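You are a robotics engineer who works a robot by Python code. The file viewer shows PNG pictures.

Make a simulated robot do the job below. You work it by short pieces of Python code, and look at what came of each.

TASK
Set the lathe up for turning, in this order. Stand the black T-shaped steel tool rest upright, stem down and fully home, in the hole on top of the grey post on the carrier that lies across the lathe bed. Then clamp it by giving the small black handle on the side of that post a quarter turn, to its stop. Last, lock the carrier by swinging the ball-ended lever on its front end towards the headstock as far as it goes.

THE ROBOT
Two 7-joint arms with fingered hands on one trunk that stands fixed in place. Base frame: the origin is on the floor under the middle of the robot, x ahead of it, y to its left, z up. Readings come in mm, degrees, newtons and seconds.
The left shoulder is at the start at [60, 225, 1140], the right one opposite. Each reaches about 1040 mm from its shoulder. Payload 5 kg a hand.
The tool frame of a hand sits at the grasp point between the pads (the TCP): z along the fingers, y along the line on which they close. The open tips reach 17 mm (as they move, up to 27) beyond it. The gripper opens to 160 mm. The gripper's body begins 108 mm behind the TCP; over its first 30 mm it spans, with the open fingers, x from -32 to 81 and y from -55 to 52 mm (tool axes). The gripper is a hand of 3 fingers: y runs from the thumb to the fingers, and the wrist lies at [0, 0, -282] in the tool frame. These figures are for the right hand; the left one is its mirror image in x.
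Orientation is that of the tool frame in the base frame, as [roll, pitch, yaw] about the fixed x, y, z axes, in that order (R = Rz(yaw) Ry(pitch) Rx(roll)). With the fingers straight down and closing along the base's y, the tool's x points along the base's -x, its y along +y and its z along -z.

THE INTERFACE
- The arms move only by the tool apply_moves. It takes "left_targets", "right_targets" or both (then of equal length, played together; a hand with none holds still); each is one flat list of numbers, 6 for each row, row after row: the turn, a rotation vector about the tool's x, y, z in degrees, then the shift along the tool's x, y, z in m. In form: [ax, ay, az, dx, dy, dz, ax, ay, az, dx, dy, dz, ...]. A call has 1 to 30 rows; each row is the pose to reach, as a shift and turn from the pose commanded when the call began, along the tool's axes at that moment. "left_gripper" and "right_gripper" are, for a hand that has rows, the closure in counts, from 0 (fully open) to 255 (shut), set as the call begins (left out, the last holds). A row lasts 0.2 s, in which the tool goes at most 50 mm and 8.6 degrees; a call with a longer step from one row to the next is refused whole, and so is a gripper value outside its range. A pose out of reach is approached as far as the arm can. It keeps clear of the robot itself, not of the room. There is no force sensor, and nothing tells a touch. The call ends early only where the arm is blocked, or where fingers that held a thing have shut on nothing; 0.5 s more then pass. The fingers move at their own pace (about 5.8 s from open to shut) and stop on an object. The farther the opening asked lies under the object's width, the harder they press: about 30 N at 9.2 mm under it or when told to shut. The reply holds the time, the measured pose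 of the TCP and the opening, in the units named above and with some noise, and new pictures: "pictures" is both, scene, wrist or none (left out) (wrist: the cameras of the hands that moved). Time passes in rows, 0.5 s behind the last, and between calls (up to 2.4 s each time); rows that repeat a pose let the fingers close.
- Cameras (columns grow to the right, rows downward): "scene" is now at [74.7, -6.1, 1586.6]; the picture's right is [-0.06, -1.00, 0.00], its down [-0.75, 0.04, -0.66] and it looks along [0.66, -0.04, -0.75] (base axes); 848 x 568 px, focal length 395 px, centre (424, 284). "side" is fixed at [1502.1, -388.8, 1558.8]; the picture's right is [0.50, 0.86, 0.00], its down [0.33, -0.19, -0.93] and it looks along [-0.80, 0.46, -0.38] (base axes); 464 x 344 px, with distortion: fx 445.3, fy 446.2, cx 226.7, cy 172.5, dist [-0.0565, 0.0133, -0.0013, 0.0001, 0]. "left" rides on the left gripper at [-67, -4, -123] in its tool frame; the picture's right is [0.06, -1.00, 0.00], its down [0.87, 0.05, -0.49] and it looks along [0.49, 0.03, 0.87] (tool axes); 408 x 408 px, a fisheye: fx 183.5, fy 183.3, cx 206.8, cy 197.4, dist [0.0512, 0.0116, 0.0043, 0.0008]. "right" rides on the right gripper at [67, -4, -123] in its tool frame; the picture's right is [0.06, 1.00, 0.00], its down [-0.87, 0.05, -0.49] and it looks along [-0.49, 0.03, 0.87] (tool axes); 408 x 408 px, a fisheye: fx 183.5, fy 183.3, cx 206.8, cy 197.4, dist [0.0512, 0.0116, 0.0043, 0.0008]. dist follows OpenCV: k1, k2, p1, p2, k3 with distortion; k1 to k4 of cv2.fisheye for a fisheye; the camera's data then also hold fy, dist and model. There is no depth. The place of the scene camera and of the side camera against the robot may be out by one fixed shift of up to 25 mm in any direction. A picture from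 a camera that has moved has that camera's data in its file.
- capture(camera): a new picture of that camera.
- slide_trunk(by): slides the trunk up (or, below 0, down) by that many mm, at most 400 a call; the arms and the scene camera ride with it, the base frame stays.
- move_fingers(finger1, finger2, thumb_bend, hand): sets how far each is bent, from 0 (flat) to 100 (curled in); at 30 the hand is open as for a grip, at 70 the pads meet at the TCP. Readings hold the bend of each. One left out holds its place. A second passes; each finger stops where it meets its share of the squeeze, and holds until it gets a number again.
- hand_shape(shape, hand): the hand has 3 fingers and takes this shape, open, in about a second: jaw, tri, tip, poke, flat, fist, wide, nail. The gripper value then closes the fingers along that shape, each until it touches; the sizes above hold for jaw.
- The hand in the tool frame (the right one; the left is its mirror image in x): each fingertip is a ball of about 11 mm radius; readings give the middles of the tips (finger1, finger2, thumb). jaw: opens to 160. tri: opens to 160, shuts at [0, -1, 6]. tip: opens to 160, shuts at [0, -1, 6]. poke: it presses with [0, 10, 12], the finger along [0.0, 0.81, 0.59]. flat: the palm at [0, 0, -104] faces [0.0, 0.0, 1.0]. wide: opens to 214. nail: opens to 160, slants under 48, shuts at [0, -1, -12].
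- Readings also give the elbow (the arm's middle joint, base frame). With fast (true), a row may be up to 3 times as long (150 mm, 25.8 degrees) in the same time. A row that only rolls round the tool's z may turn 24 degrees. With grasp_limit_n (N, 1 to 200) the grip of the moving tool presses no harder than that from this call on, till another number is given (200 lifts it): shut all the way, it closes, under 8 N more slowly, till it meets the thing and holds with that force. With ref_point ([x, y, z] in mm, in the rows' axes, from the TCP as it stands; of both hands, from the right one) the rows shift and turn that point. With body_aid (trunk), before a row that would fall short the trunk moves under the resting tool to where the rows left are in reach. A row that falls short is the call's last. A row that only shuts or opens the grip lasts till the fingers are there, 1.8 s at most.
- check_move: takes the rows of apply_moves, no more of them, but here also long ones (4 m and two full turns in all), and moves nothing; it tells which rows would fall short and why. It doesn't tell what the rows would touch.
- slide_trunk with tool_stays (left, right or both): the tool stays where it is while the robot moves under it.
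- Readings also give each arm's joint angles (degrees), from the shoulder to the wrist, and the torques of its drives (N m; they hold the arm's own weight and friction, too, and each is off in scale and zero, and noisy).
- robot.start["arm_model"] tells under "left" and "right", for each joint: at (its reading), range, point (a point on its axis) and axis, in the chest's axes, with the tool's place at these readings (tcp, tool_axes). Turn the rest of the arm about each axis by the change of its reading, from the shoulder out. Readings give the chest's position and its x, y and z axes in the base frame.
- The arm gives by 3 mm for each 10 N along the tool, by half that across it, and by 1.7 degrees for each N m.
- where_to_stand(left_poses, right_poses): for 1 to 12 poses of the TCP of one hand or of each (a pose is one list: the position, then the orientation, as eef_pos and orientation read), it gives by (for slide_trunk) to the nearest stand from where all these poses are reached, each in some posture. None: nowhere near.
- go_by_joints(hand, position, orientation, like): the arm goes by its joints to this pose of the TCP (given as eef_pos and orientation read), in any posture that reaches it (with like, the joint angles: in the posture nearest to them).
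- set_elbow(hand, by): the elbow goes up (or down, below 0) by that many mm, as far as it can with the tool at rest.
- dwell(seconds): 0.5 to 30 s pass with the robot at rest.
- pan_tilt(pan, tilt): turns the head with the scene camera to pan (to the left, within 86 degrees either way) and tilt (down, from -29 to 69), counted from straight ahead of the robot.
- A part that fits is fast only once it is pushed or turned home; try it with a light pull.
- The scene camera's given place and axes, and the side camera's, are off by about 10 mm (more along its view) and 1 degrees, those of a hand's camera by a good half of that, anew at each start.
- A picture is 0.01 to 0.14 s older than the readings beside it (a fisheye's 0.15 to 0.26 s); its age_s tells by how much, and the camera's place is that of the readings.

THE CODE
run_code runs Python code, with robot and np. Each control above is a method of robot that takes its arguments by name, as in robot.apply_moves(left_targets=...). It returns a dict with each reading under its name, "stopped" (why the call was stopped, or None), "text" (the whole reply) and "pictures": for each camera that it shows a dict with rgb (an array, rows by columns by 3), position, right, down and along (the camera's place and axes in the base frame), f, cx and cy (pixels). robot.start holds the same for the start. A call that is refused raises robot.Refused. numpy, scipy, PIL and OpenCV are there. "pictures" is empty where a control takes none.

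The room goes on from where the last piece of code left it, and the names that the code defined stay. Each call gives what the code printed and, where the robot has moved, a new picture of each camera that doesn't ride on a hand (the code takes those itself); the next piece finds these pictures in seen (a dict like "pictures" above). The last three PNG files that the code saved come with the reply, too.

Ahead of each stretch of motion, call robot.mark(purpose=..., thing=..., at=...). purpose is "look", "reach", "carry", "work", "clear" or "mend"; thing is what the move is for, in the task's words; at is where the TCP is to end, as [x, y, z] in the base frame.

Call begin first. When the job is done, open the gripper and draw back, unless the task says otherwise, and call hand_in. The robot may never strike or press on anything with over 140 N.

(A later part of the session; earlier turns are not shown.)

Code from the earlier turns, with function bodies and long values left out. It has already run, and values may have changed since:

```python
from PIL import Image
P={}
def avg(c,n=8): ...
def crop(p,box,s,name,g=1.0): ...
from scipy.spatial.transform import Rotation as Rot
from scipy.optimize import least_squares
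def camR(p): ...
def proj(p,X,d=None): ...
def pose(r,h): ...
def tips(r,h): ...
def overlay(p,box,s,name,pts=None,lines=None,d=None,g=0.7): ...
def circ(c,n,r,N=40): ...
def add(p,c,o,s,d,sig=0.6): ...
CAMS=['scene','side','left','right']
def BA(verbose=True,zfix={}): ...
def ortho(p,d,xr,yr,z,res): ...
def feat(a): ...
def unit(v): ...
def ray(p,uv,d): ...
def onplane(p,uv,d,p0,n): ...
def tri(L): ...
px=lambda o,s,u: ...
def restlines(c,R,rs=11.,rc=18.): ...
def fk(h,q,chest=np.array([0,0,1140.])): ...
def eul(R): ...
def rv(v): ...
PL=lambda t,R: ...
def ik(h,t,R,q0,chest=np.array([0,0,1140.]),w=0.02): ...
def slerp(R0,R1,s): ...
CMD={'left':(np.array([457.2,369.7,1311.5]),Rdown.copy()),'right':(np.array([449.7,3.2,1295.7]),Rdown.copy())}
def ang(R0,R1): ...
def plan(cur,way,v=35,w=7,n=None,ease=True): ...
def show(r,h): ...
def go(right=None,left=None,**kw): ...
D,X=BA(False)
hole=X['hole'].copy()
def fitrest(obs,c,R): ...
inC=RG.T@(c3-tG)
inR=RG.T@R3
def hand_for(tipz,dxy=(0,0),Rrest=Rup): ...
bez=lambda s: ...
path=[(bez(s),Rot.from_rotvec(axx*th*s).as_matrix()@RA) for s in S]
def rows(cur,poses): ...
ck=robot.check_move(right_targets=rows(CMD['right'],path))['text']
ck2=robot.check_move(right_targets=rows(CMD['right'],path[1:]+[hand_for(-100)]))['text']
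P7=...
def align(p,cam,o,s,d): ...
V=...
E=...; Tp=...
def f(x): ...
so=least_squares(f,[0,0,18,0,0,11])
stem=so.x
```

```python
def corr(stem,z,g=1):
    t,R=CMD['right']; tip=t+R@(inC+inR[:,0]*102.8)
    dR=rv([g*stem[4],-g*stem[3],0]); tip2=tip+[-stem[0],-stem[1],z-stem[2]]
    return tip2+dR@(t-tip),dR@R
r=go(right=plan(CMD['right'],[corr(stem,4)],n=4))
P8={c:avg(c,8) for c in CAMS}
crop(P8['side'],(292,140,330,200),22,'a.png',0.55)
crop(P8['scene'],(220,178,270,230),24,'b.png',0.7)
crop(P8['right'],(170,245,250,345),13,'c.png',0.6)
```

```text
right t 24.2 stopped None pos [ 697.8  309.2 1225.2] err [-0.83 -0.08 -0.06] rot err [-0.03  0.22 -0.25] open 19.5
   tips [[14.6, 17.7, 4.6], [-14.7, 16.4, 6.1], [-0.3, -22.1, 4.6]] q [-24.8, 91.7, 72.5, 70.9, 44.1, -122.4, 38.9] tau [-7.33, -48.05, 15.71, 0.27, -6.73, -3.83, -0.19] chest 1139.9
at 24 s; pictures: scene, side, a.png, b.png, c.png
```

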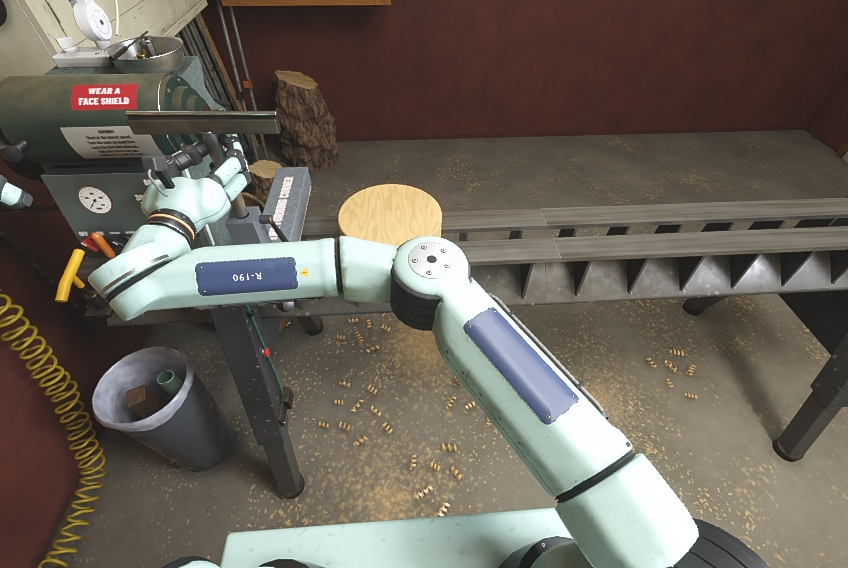

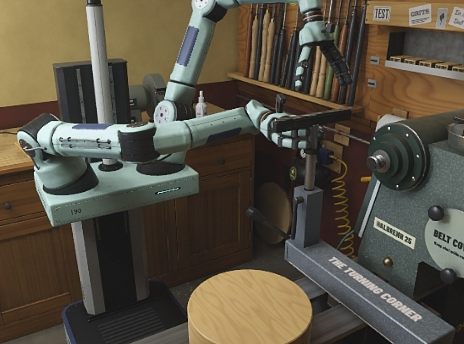

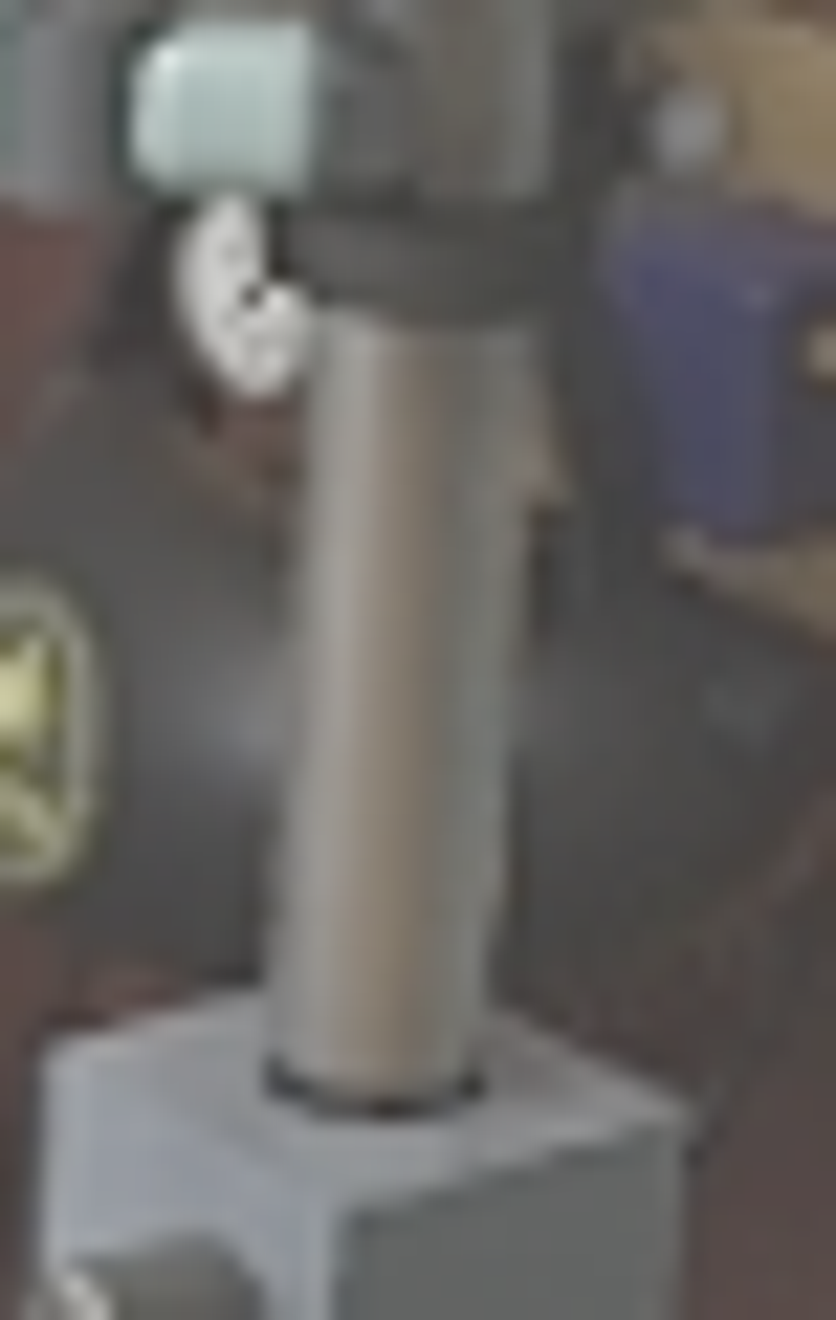

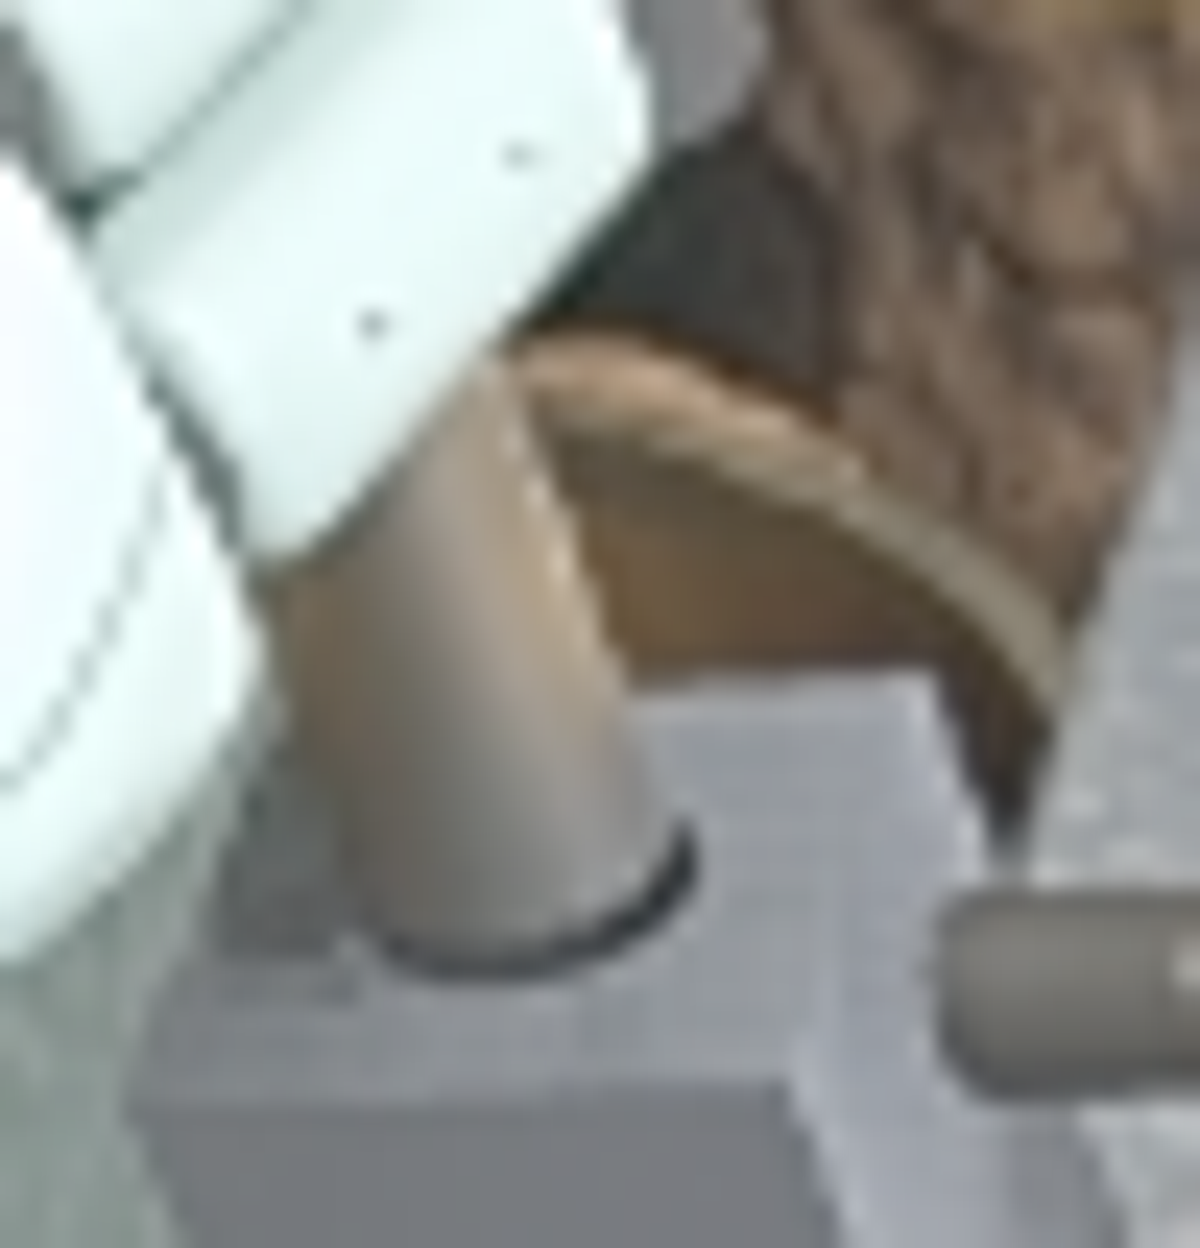

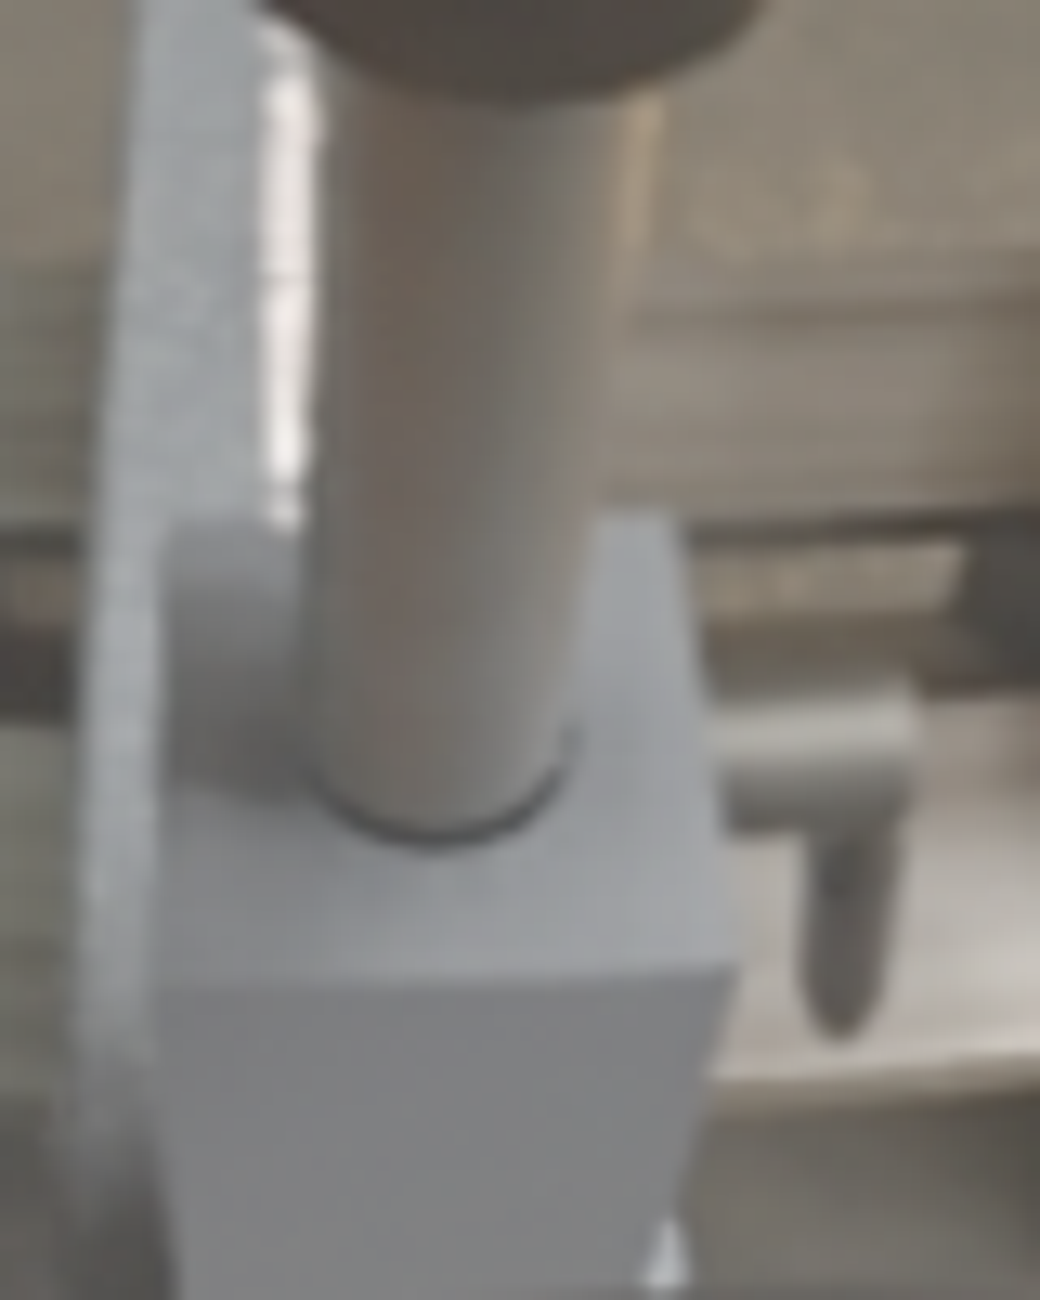

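```python
t0,R0_=CMD['right']
r=go(right=[(t0+np.array([0,0,-z]),R0_) for z in (2,4,7,10)])
P8={c:avg(c,4) for c in CAMS}
crop(P8['side'],(292,140,330,200),14,'a.png',0.55)
crop(P8['scene'],(220,178,270,230),14,'b.png',0.7)
crop(P8['right'],(100,120,320,380),4,'c.png',0.6)
```

```text
right t 25.5 stopped None pos [ 695.8  309.1 1221.8] err [-2.83 -0.18  6.54] rot err [ 0.2  -0.38 -0.24] open 19.5
   tips [[14.7, 20.1, 4.8], [-14.6, 18.2, 5.8], [-0.3, -22.1, 4.6]] q [-24.6, 92.2, 72.2, 71.0, 43.5, -122.6, 39.7] tau [-4.7, -32.25, 11.69, 0.16, -1.35, -0.59, -0.16] chest 1139.7
at 25 s; pictures: scene, side, a.png, b.png, c.png
```

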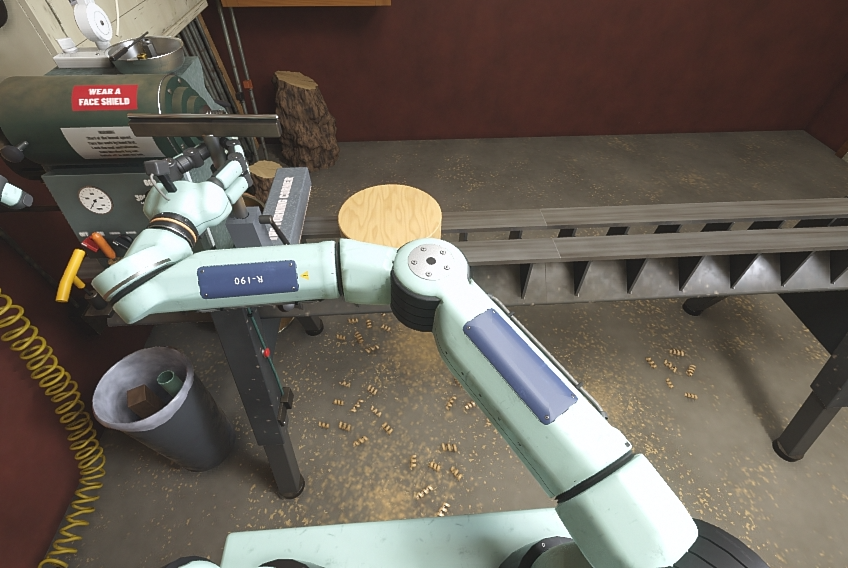

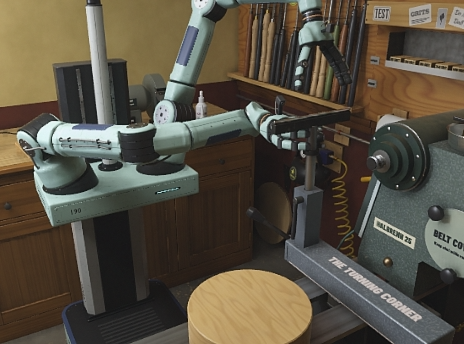

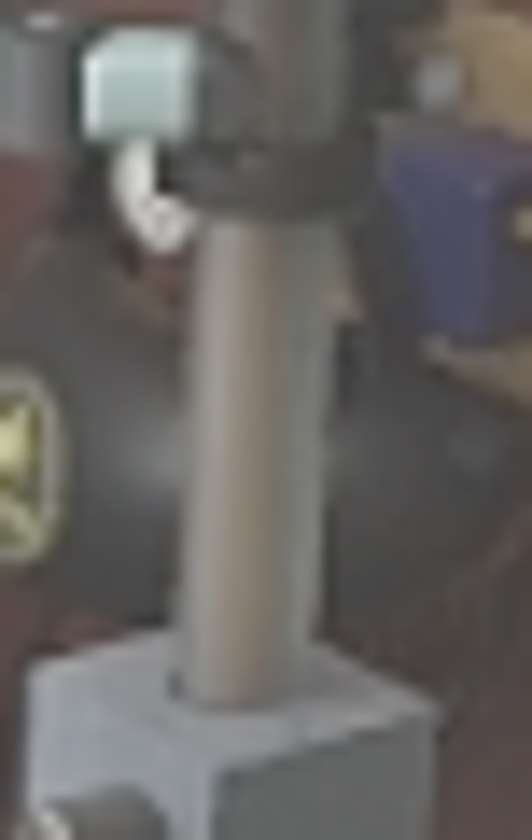

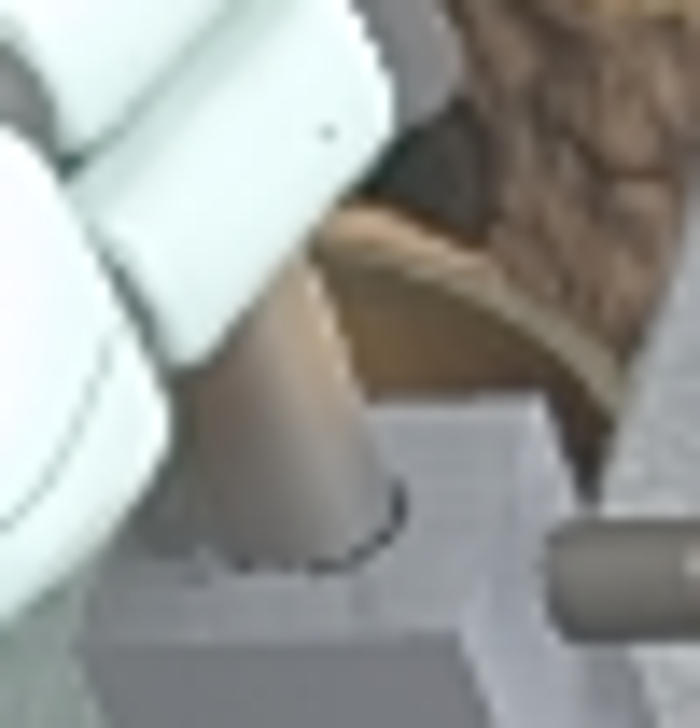

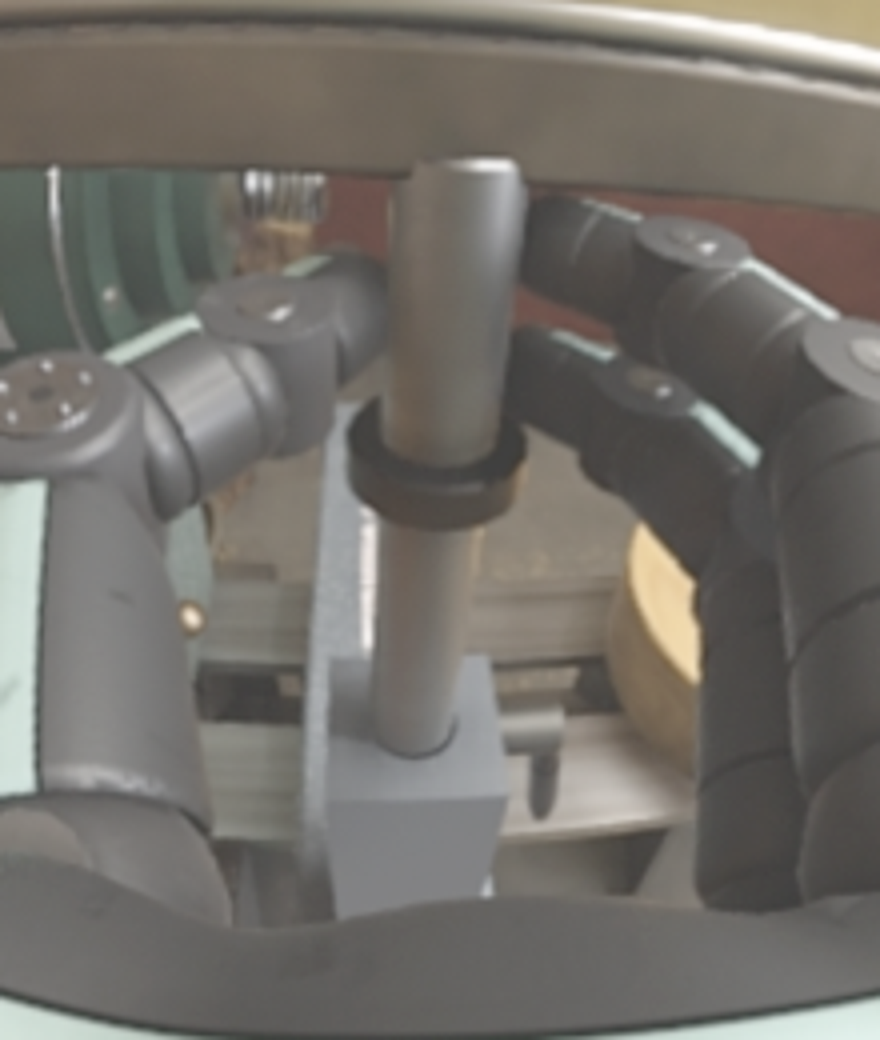

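```python
P8={c:avg(c,16) for c in CAMS}
ims=[]
for c in ['scene','side','right','left']:
    dd=D[c].copy()
    if c=='right': dd=align(P8[c],c,(100,120),4,dict(Tmp=(327,800),Tmm=(506,797),Tpm=(489,656),Tpp=(332,659)))
    o=ortho(P8[c],dd,(hole[0]-30,hole[0]+30),(hole[1]-30,hole[1]+30),hole[2],0.1)
    ims.append(np.clip((o.astype(float)-20)*2.2,0,255).astype(np.uint8)[:600,:600])
Image.fromarray(np.vstack([np.hstack(ims[:2]),np.hstack(ims[2:])])).save('a.png')
```

```text
right [ 0.04 -0.08 -0.06 -0.1  -6.36 -1.11] [ 0.13  0.72  0.45 -0.37 -0.78 -0.31  0.04 -0.17]
at 25 s; pictures: a.png
```

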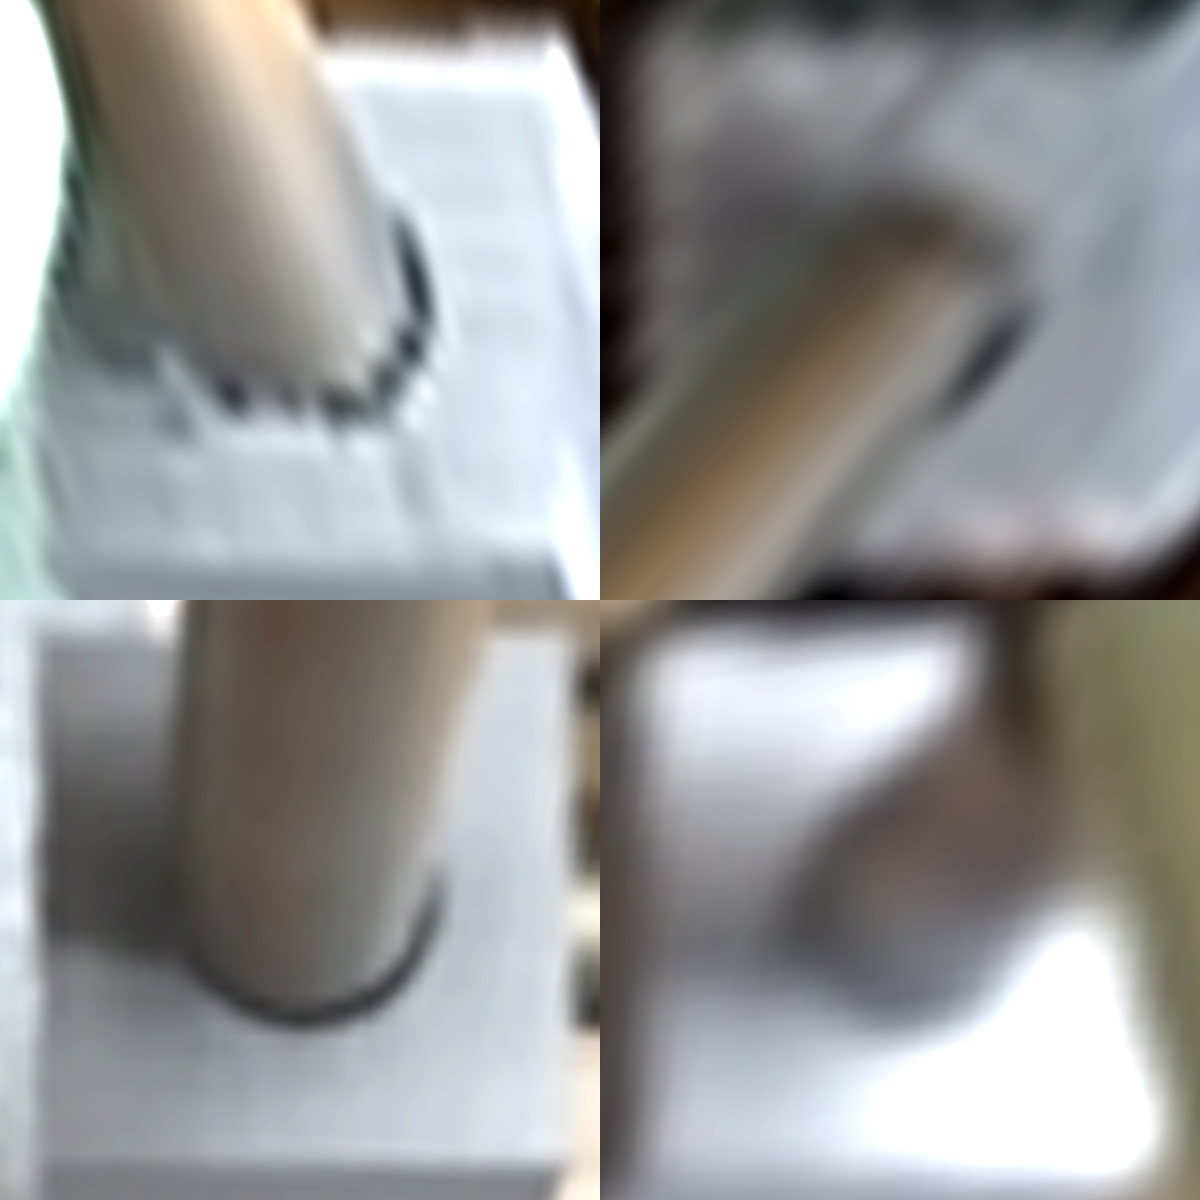

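```python
r=go(right=[(t0+np.array(d),R0_) for d in [(-.3,-.3,-5.5),(-.8,-.8,-4.5),(-1.2,-1.2,-5),(-1.2,-1.2,-6.5),(-1.0,-1.0,-9)]])
def gapview():
    global P8
    P8={c:avg(c,8) for c in ['scene','side','right']}
    ims=[]
    for c in ['scene','side','right']:
        dd=D[c].copy()
        if c=='right': dd+=[0.04,-0.08,-0.06,-0.1,-6,-1]
        o=ortho(P8[c],dd,(hole[0]-30,hole[0]+30),(hole[1]-30,hole[1]+30),hole[2],0.125)
        ims.append(np.clip((o.astype(float)-20)*2.2,0,255).astype(np.uint8)[:480,:480])
    Image.fromarray(np.hstack(ims)).save('a.png')
gapview()
```

```text
right t 26.9 stopped None pos [ 695.7  308.6 1221.7] err [-1.93  0.32  5.44] rot err [ 0.26 -0.38 -0.24] open 19.3
   tips [[14.7, 20.1, 4.8], [-14.6, 18.2, 5.8], [-0.3, -22.1, 4.6]] q [-24.5, 92.2, 72.2, 71.2, 43.6, -122.7, 39.8] tau [-5.1, -32.48, 10.89, 0.23, -1.09, -0.31, -0.28] chest 1139.6
at 27 s; pictures: scene, side, a.png
```

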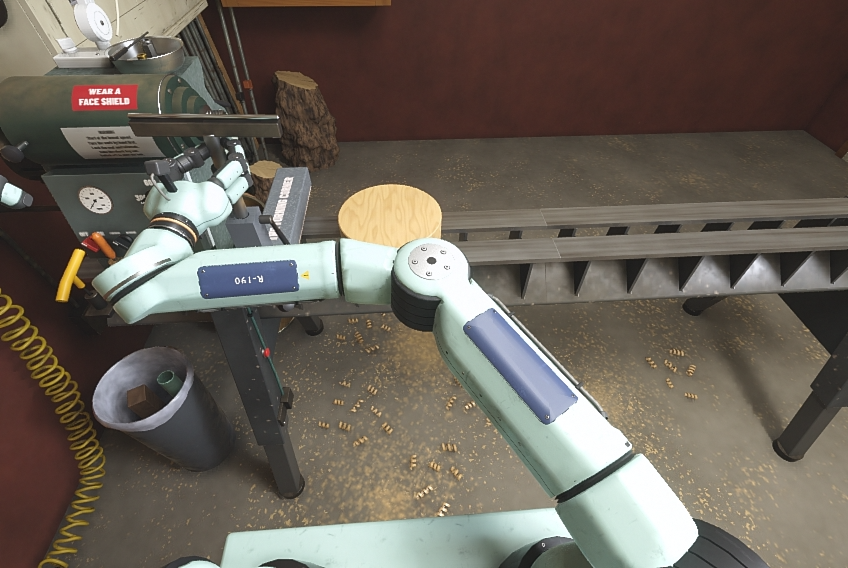

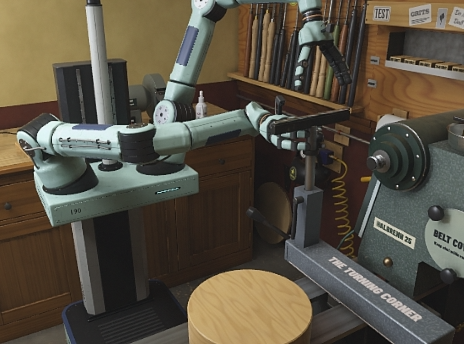

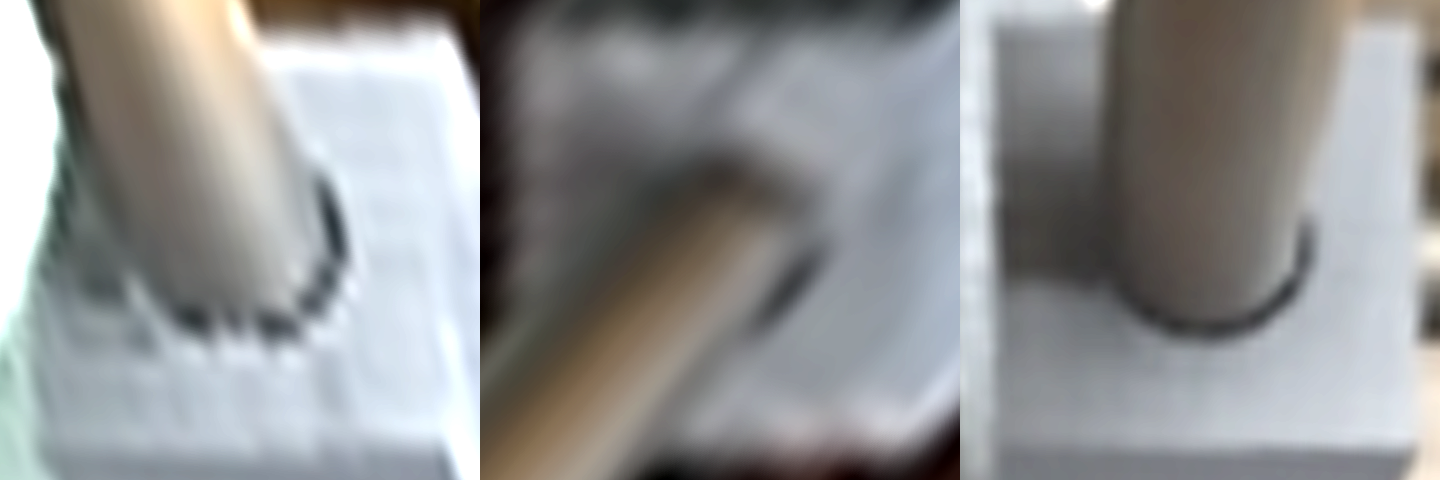

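```python
from scipy.ndimage import map_coordinates
def gapprof(PP,angs=range(100,300,15),dark=0.0):
    for c in ['scene','right','side']:
        dd=D[c].copy()
        if c=='right': dd+=[0.04,-0.08,-0.06,-0.1,-6,-1]
        g=(PP[c]['rgb'].mean(2)/255.); out=[]
        for A in (angs if c!='side' else range(225,420,15)):
            rr=np.arange(8.5,17.1,.1); pr=0
            for dA in np.arange(-12,13,3):
                th=np.radians(A+dA); uv=proj(PP[c],hole+np.outer(rr,[np.cos(th),np.sin(th),0]),dd)-.5
                pr=pr+map_coordinates(g,[uv[:,1],uv[:,0]],order=1)/9
            base=np.linspace(pr[:5].mean(),pr[-5:].mean(),len(rr))
            out.append((A,round(float(((base-pr)/(base-.1)).sum()*.1),2)))
        print(c,out)
gapprof(P8)
crop(P8['scene'],(230,200,260,225),36,'a.png',0.7)
Image.fromarray(P8['scene']['rgb'][203:223,232:256]*1).resize((960,800),Image.NEAREST).point(lambda v:min(255,v*1.7)).save('b.png')
print(P8['scene']['rgb'][207:222,234:252].mean(2).round(0))
print(P['scene']['rgb'][207:222,234:252].mean(2).round(0))
```

```text
scene [(100, -0.07), (115, -0.37), (130, -0.02), (145, 0.72), (160, 0.45), (175, -0.37), (190, 0.39), (205, 1.24), (220, 1.26), (235, 1.52), (250, 1.42), (265, 1.4), (280, 1.39), (295, 1.04)]
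right [(100, 1.04), (115, 1.15), (130, 0.9), (145, 0.66), (160, 0.7), (175, 0.81), (190, 1.01), (205, 1.16), (220, 1.16), (235, 1.19), (250, 0.93), (265, 0.68), (280, 0.25), (295, 0.02)]
side [(225, 0.78), (240, 0.78), (255, 0.82), (270, 0.44), (285, 0.26), (300, 0.11), (315, -0.47), (330, -0.69), (345, -0.64), (360, -0.49), (375, -0.25), (390, -0.17), (405, -0.11)]
[[ 62.  66.  67.  69.  76.  87. 101. 114. 122. 119. 116. 127. 135. 135. 138. 134. 135. 135.]
 [ 62.  67.  67.  68.  74.  83.  97. 109. 119. 119. 115. 115. 127. 130. 123. 124. 126. 127.]
 [ 62.  67.  67.  67.  72.  80.  92. 104. 115. 118. 115. 111. 117. 126. 122. 121. 122. 122.]
 [ 62.  67.  67.  66.  70.  78.  88. 100. 110. 118. 116. 110. 104. 122. 125. 124. 125. 124.]
 [ 60.  66.  67.  67.  69.  76.  85.  96. 107. 117. 117. 110. 102. 112. 127. 124. 123. 122.]
 [ 58.  65.  67.  67.  70.  76.  84.  94. 104. 113. 116. 110. 101.  97.  85. 126. 128. 127.]
 [ 56.  62.  67.  67.  69.  74.  80.  90. 100. 109. 114. 109. 101.  96.  54. 116. 125. 122.]
 [ 57.  62.  65.  66.  69.  73.  79.  86.  95. 103. 109. 110. 103.  98.  46. 114. 126. 125.]
 [ 62.  63.  63.  66.  67.  71.  76.  81.  89. 100. 106. 112. 105.  85.  67. 123. 119. 119.]
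 [ 72.  64.  62.  67.  68.  70.  74.  80.  86.  98. 105. 111.  79.  64. 122. 125. 122. 123.]
 [ 96.  74.  62.  63.  64.  68.  69.  77.  83.  94.  99.  66.  75. 119. 119. 122. 123. 125.]
 [ 87.  95.  74.  51.  54.  81.  69.  85.  58.  59.  76. 116. 124. 124. 120. 122. 123. 124.]
 [ 83. 105. 110. 113. 101. 119. 120. 119. 103. 121. 117. 113. 112. 119. 118. 123. 124. 125.]
 [108. 107. 110. 114. 114. 115. 113. 116. 119. 120. 116. 107. 110. 120. 119. 120. 123. 125.]
 [105. 104. 109. 111. 115. 113. 112. 115. 118. 119. 116. 107. 110. 121. 124. 125. 125. 128.]]
[[130. 130. 133. 136. 138. 140. 141. 141. 142. 143. 144. 143. 143. 144. 144. 144. 145. 144.]
 [134. 134. 134. 134. 135. 135. 135. 135. 136. 136. 136. 135. 136. 136. 137. 137. 136. 137.]
 [133. 133. 133. 133. 134. 134. 135. 136. 136. 136. 137. 137. 137. 135. 134. 134. 135. 135.]
 [133. 134. 134. 134. 135. 137. 141. 144. 147. 134. 134. 150. 145. 142. 137. 135. 135. 135.]
 [134. 134. 136. 136. 139. 119. 108.  64.  58.  57.  41.  45.  73. 136. 145. 139. 135. 135.]
 [134. 136. 138. 122. 113.  84.  72.  61.  56.  57.  33.  27.  25.  44.  95. 144. 137. 136.]
 [136. 139. 121.  85.  95.  86.  73.  66.  56.  47.  45.  34.  30.  20.  43. 134. 137. 136.]
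 [139. 133.  83.  80.  90.  80.  74.  66.  56.  45.  45.  35.  31.  22.  41. 134. 139. 137.]
 [140.  83.  78.  84.  90.  80.  75.  65.  54.  47.  44.  43.  28.  28.  88. 144. 138. 136.]
 [142.  80.  80.  85.  90.  81.  75.  66.  54.  48.  41.  35.  31.  77. 151. 139. 136. 137.]
 [139. 102.  78.  80.  80.  77.  73.  64.  52.  41.  40.  52.  94. 149. 144. 137. 136. 137.]
 [137. 139. 107.  80.  78.  77.  71.  65.  56.  54.  98. 149. 146. 141. 137. 136. 136. 136.]
 [133. 135. 138. 140. 132. 132. 119. 133. 133. 147. 142. 139. 136. 135. 136. 137. 136. 136.]
 [133. 133. 133. 135. 135. 136. 136. 137. 137. 137. 137. 134. 134. 136. 136. 137. 136. 137.]
 [133. 133. 133. 134. 133. 133. 133. 134. 134. 135. 135. 134. 135. 136. 137. 137. 137. 138.]]
at 27 s; pictures: a.png, b.png
```

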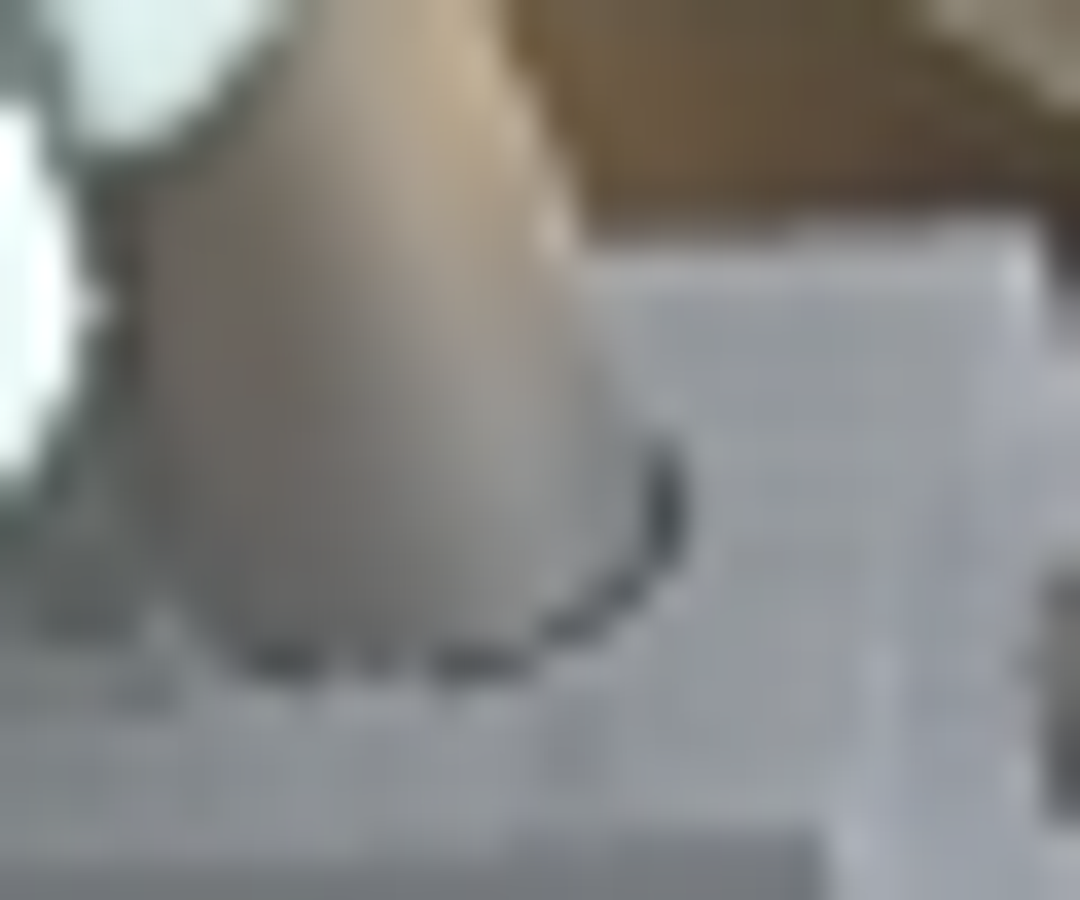

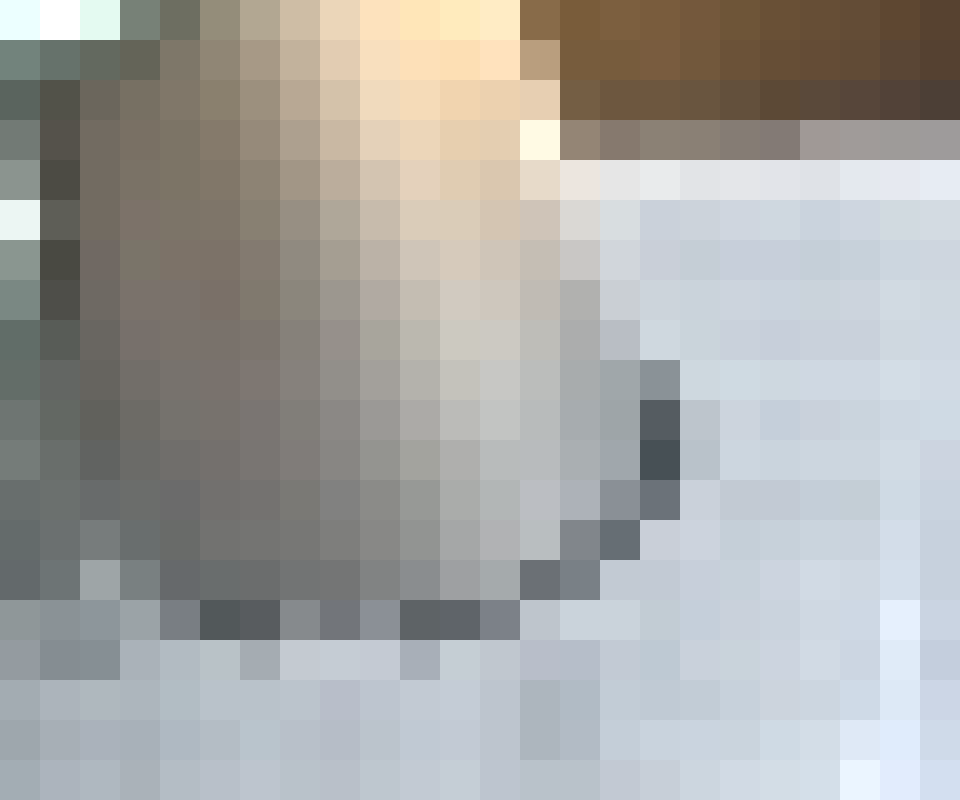

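```python
robot.mark(purpose='mend',thing='black T-shaped steel tool rest',at=[float(x) for x in t0+[-.8,-.7,-2]])
r=go(right=[(t0+np.array(d),R0_) for d in [(-.8,-.7,-3.5),(-.8,-.7,-2)]])
gapview(); gapprof(P8)
crop(P8['scene'],(230,200,260,225),30,'b.png',0.7)
crop(P8['side'],(296,175,326,200),30,'c.png',0.6)
```

```text
right t 27.8 stopped None pos [ 697.4  310.6 1224.2] err [-0.43  2.02  0.94] rot err [-0.03  0.22 -0.15] open 19.3
   tips [[14.7, 20.1, 4.8], [-14.6, 18.2, 5.8], [-0.3, -22.1, 4.6]] q [-24.8, 91.9, 72.3, 71.0, 44.2, -122.4, 39.2] tau [-6.87, -44.77, 14.47, -0.01, -5.96, -3.33, -0.16] chest 1138.6
scene [(100, 0.48), (115, 0.61), (130, 0.72), (145, 1.2), (160, 1.72), (175, 1.35), (190, 1.18), (205, 1.17), (220, 1.17), (235, 1.39), (250, 1.55), (265, 1.62), (280, 1.47), (295, 0.93)]
right [(100, 1.22), (115, 1.48), (130, 1.44), (145, 1.36), (160, 1.66), (175, 1.89), (190, 1.91), (205, 1.81), (220, 1.53), (235, 1.19), (250, 0.94), (265, 0.68), (280, 0.23), (295, 0.17)]
side [(225, 1.0), (240, 1.09), (255, 1.14), (270, 0.61), (285, 0.32), (300, 0.14), (315, -0.4), (330, -0.64), (345, -0.38), (360, 0.28), (375, 0.29), (390, -0.25), (405, -0.51)]
at 28 s; pictures: scene, side, a.png, b.png, c.png
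```

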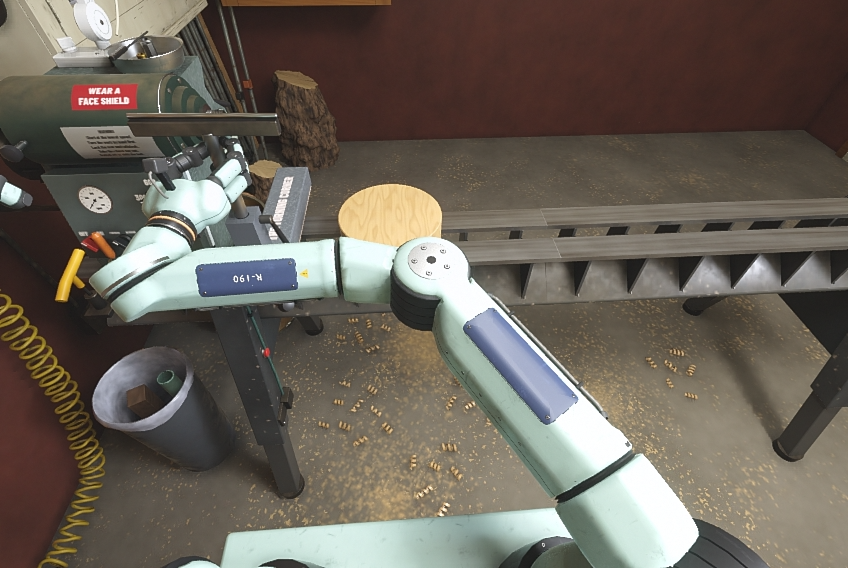

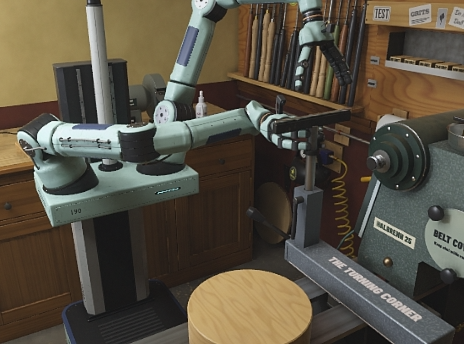

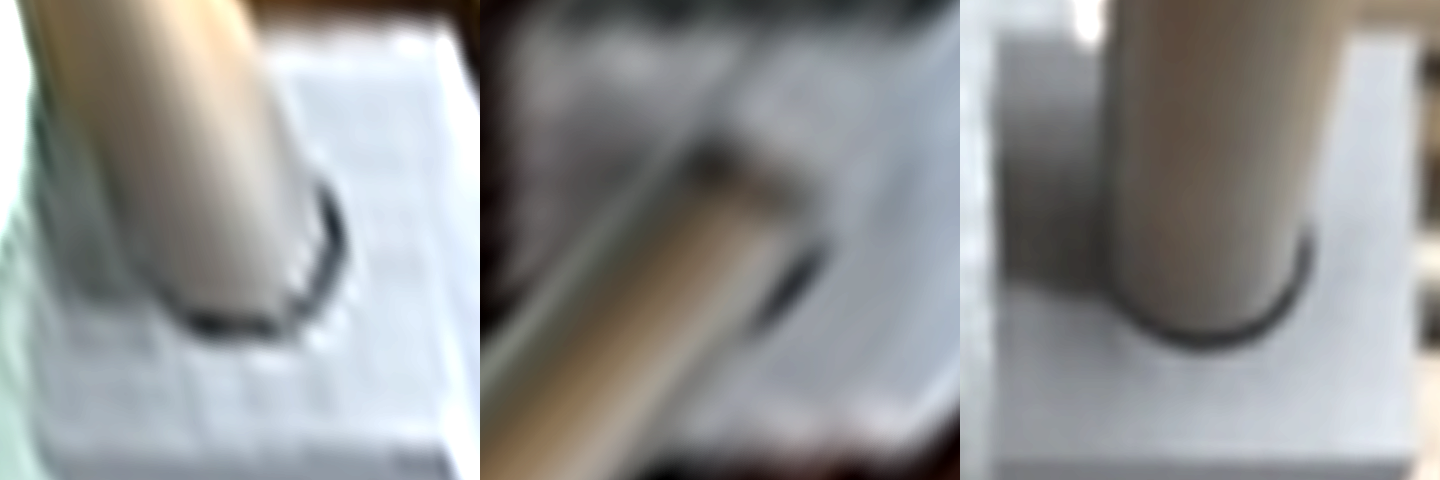

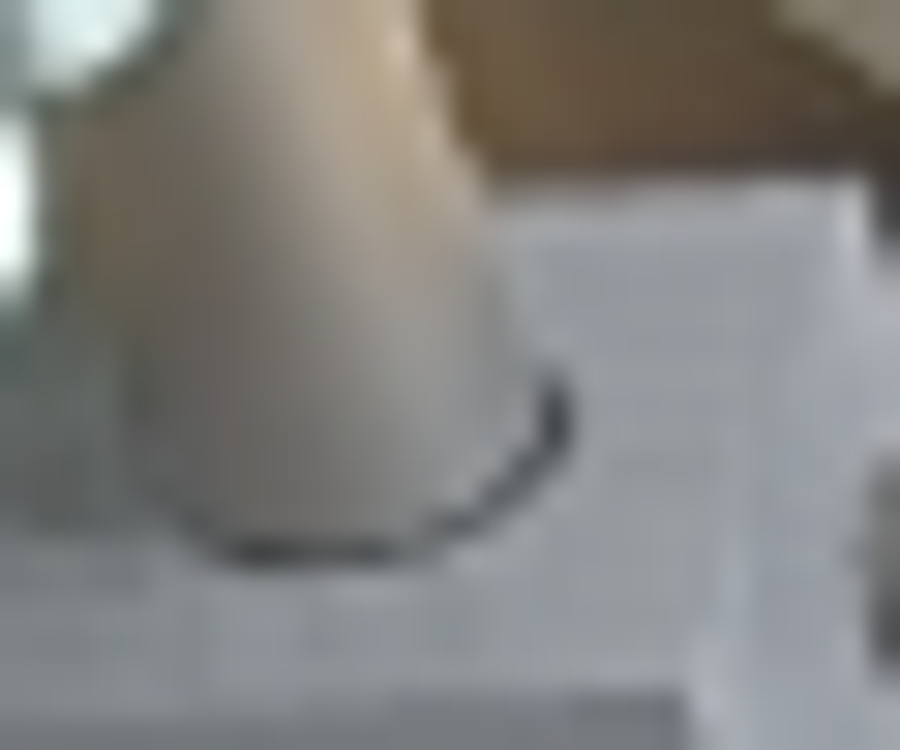

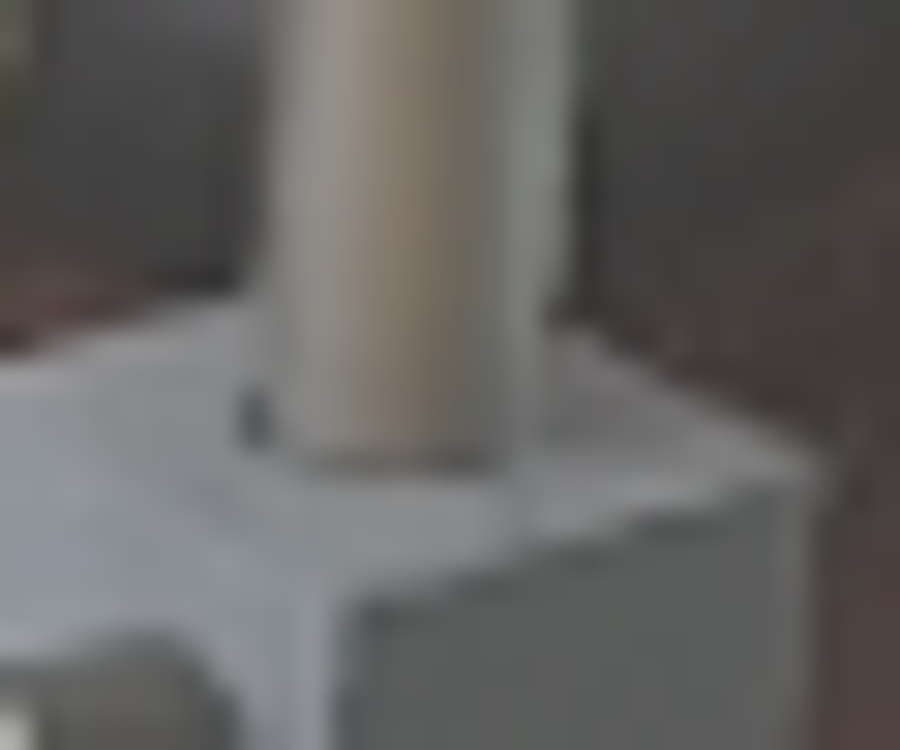

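```python
r=go(right=[(t0+np.array(d),R0_) for d in [(-1.8,-1.5,-1.7)]])
gapview(); gapprof(P8)
crop(P8['scene'],(230,200,260,225),30,'b.png',0.7)
crop(P8['side'],(296,175,326,200),30,'c.png',0.6)
```

```text
right t 28.7 stopped None pos [ 696.4  308.6 1224.9] err [-0.43  0.82  1.34] rot err [-0.01  0.12 -0.25] open 19.3
   tips [[14.7, 20.1, 4.8], [-14.6, 18.2, 5.8], [-0.3, -22.1, 4.6]] q [-24.6, 91.8, 72.5, 71.3, 44.2, -122.8, 39.3] tau [-7.22, -46.71, 15.62, -0.13, -6.82, -3.87, -0.15] chest 1138.7
scene [(100, 0.43), (115, 0.42), (130, 0.67), (145, 1.47), (160, 1.88), (175, 1.66), (190, 1.77), (205, 1.62), (220, 1.66), (235, 1.92), (250, 1.93), (265, 1.77), (280, 1.33), (295, 0.79)]
right [(100, 0.86), (115, 1.47), (130, 1.66), (145, 1.61), (160, 1.65), (175, 1.69), (190, 1.7), (205, 1.46), (220, 0.88), (235, 0.27), (250, -0.24), (265, -0.37), (280, -0.02), (295, 0.18)]
side [(225, 0.66), (240, 0.63), (255, 0.65), (270, 0.26), (285, 0.5), (300, 0.41), (315, -0.89), (330, -1.96), (345, -2.15), (360, 1.13), (375, 1.68), (390, 1.92), (405, 2.54)]
at 29 s; pictures: scene, side, a.png, b.png, c.png
```

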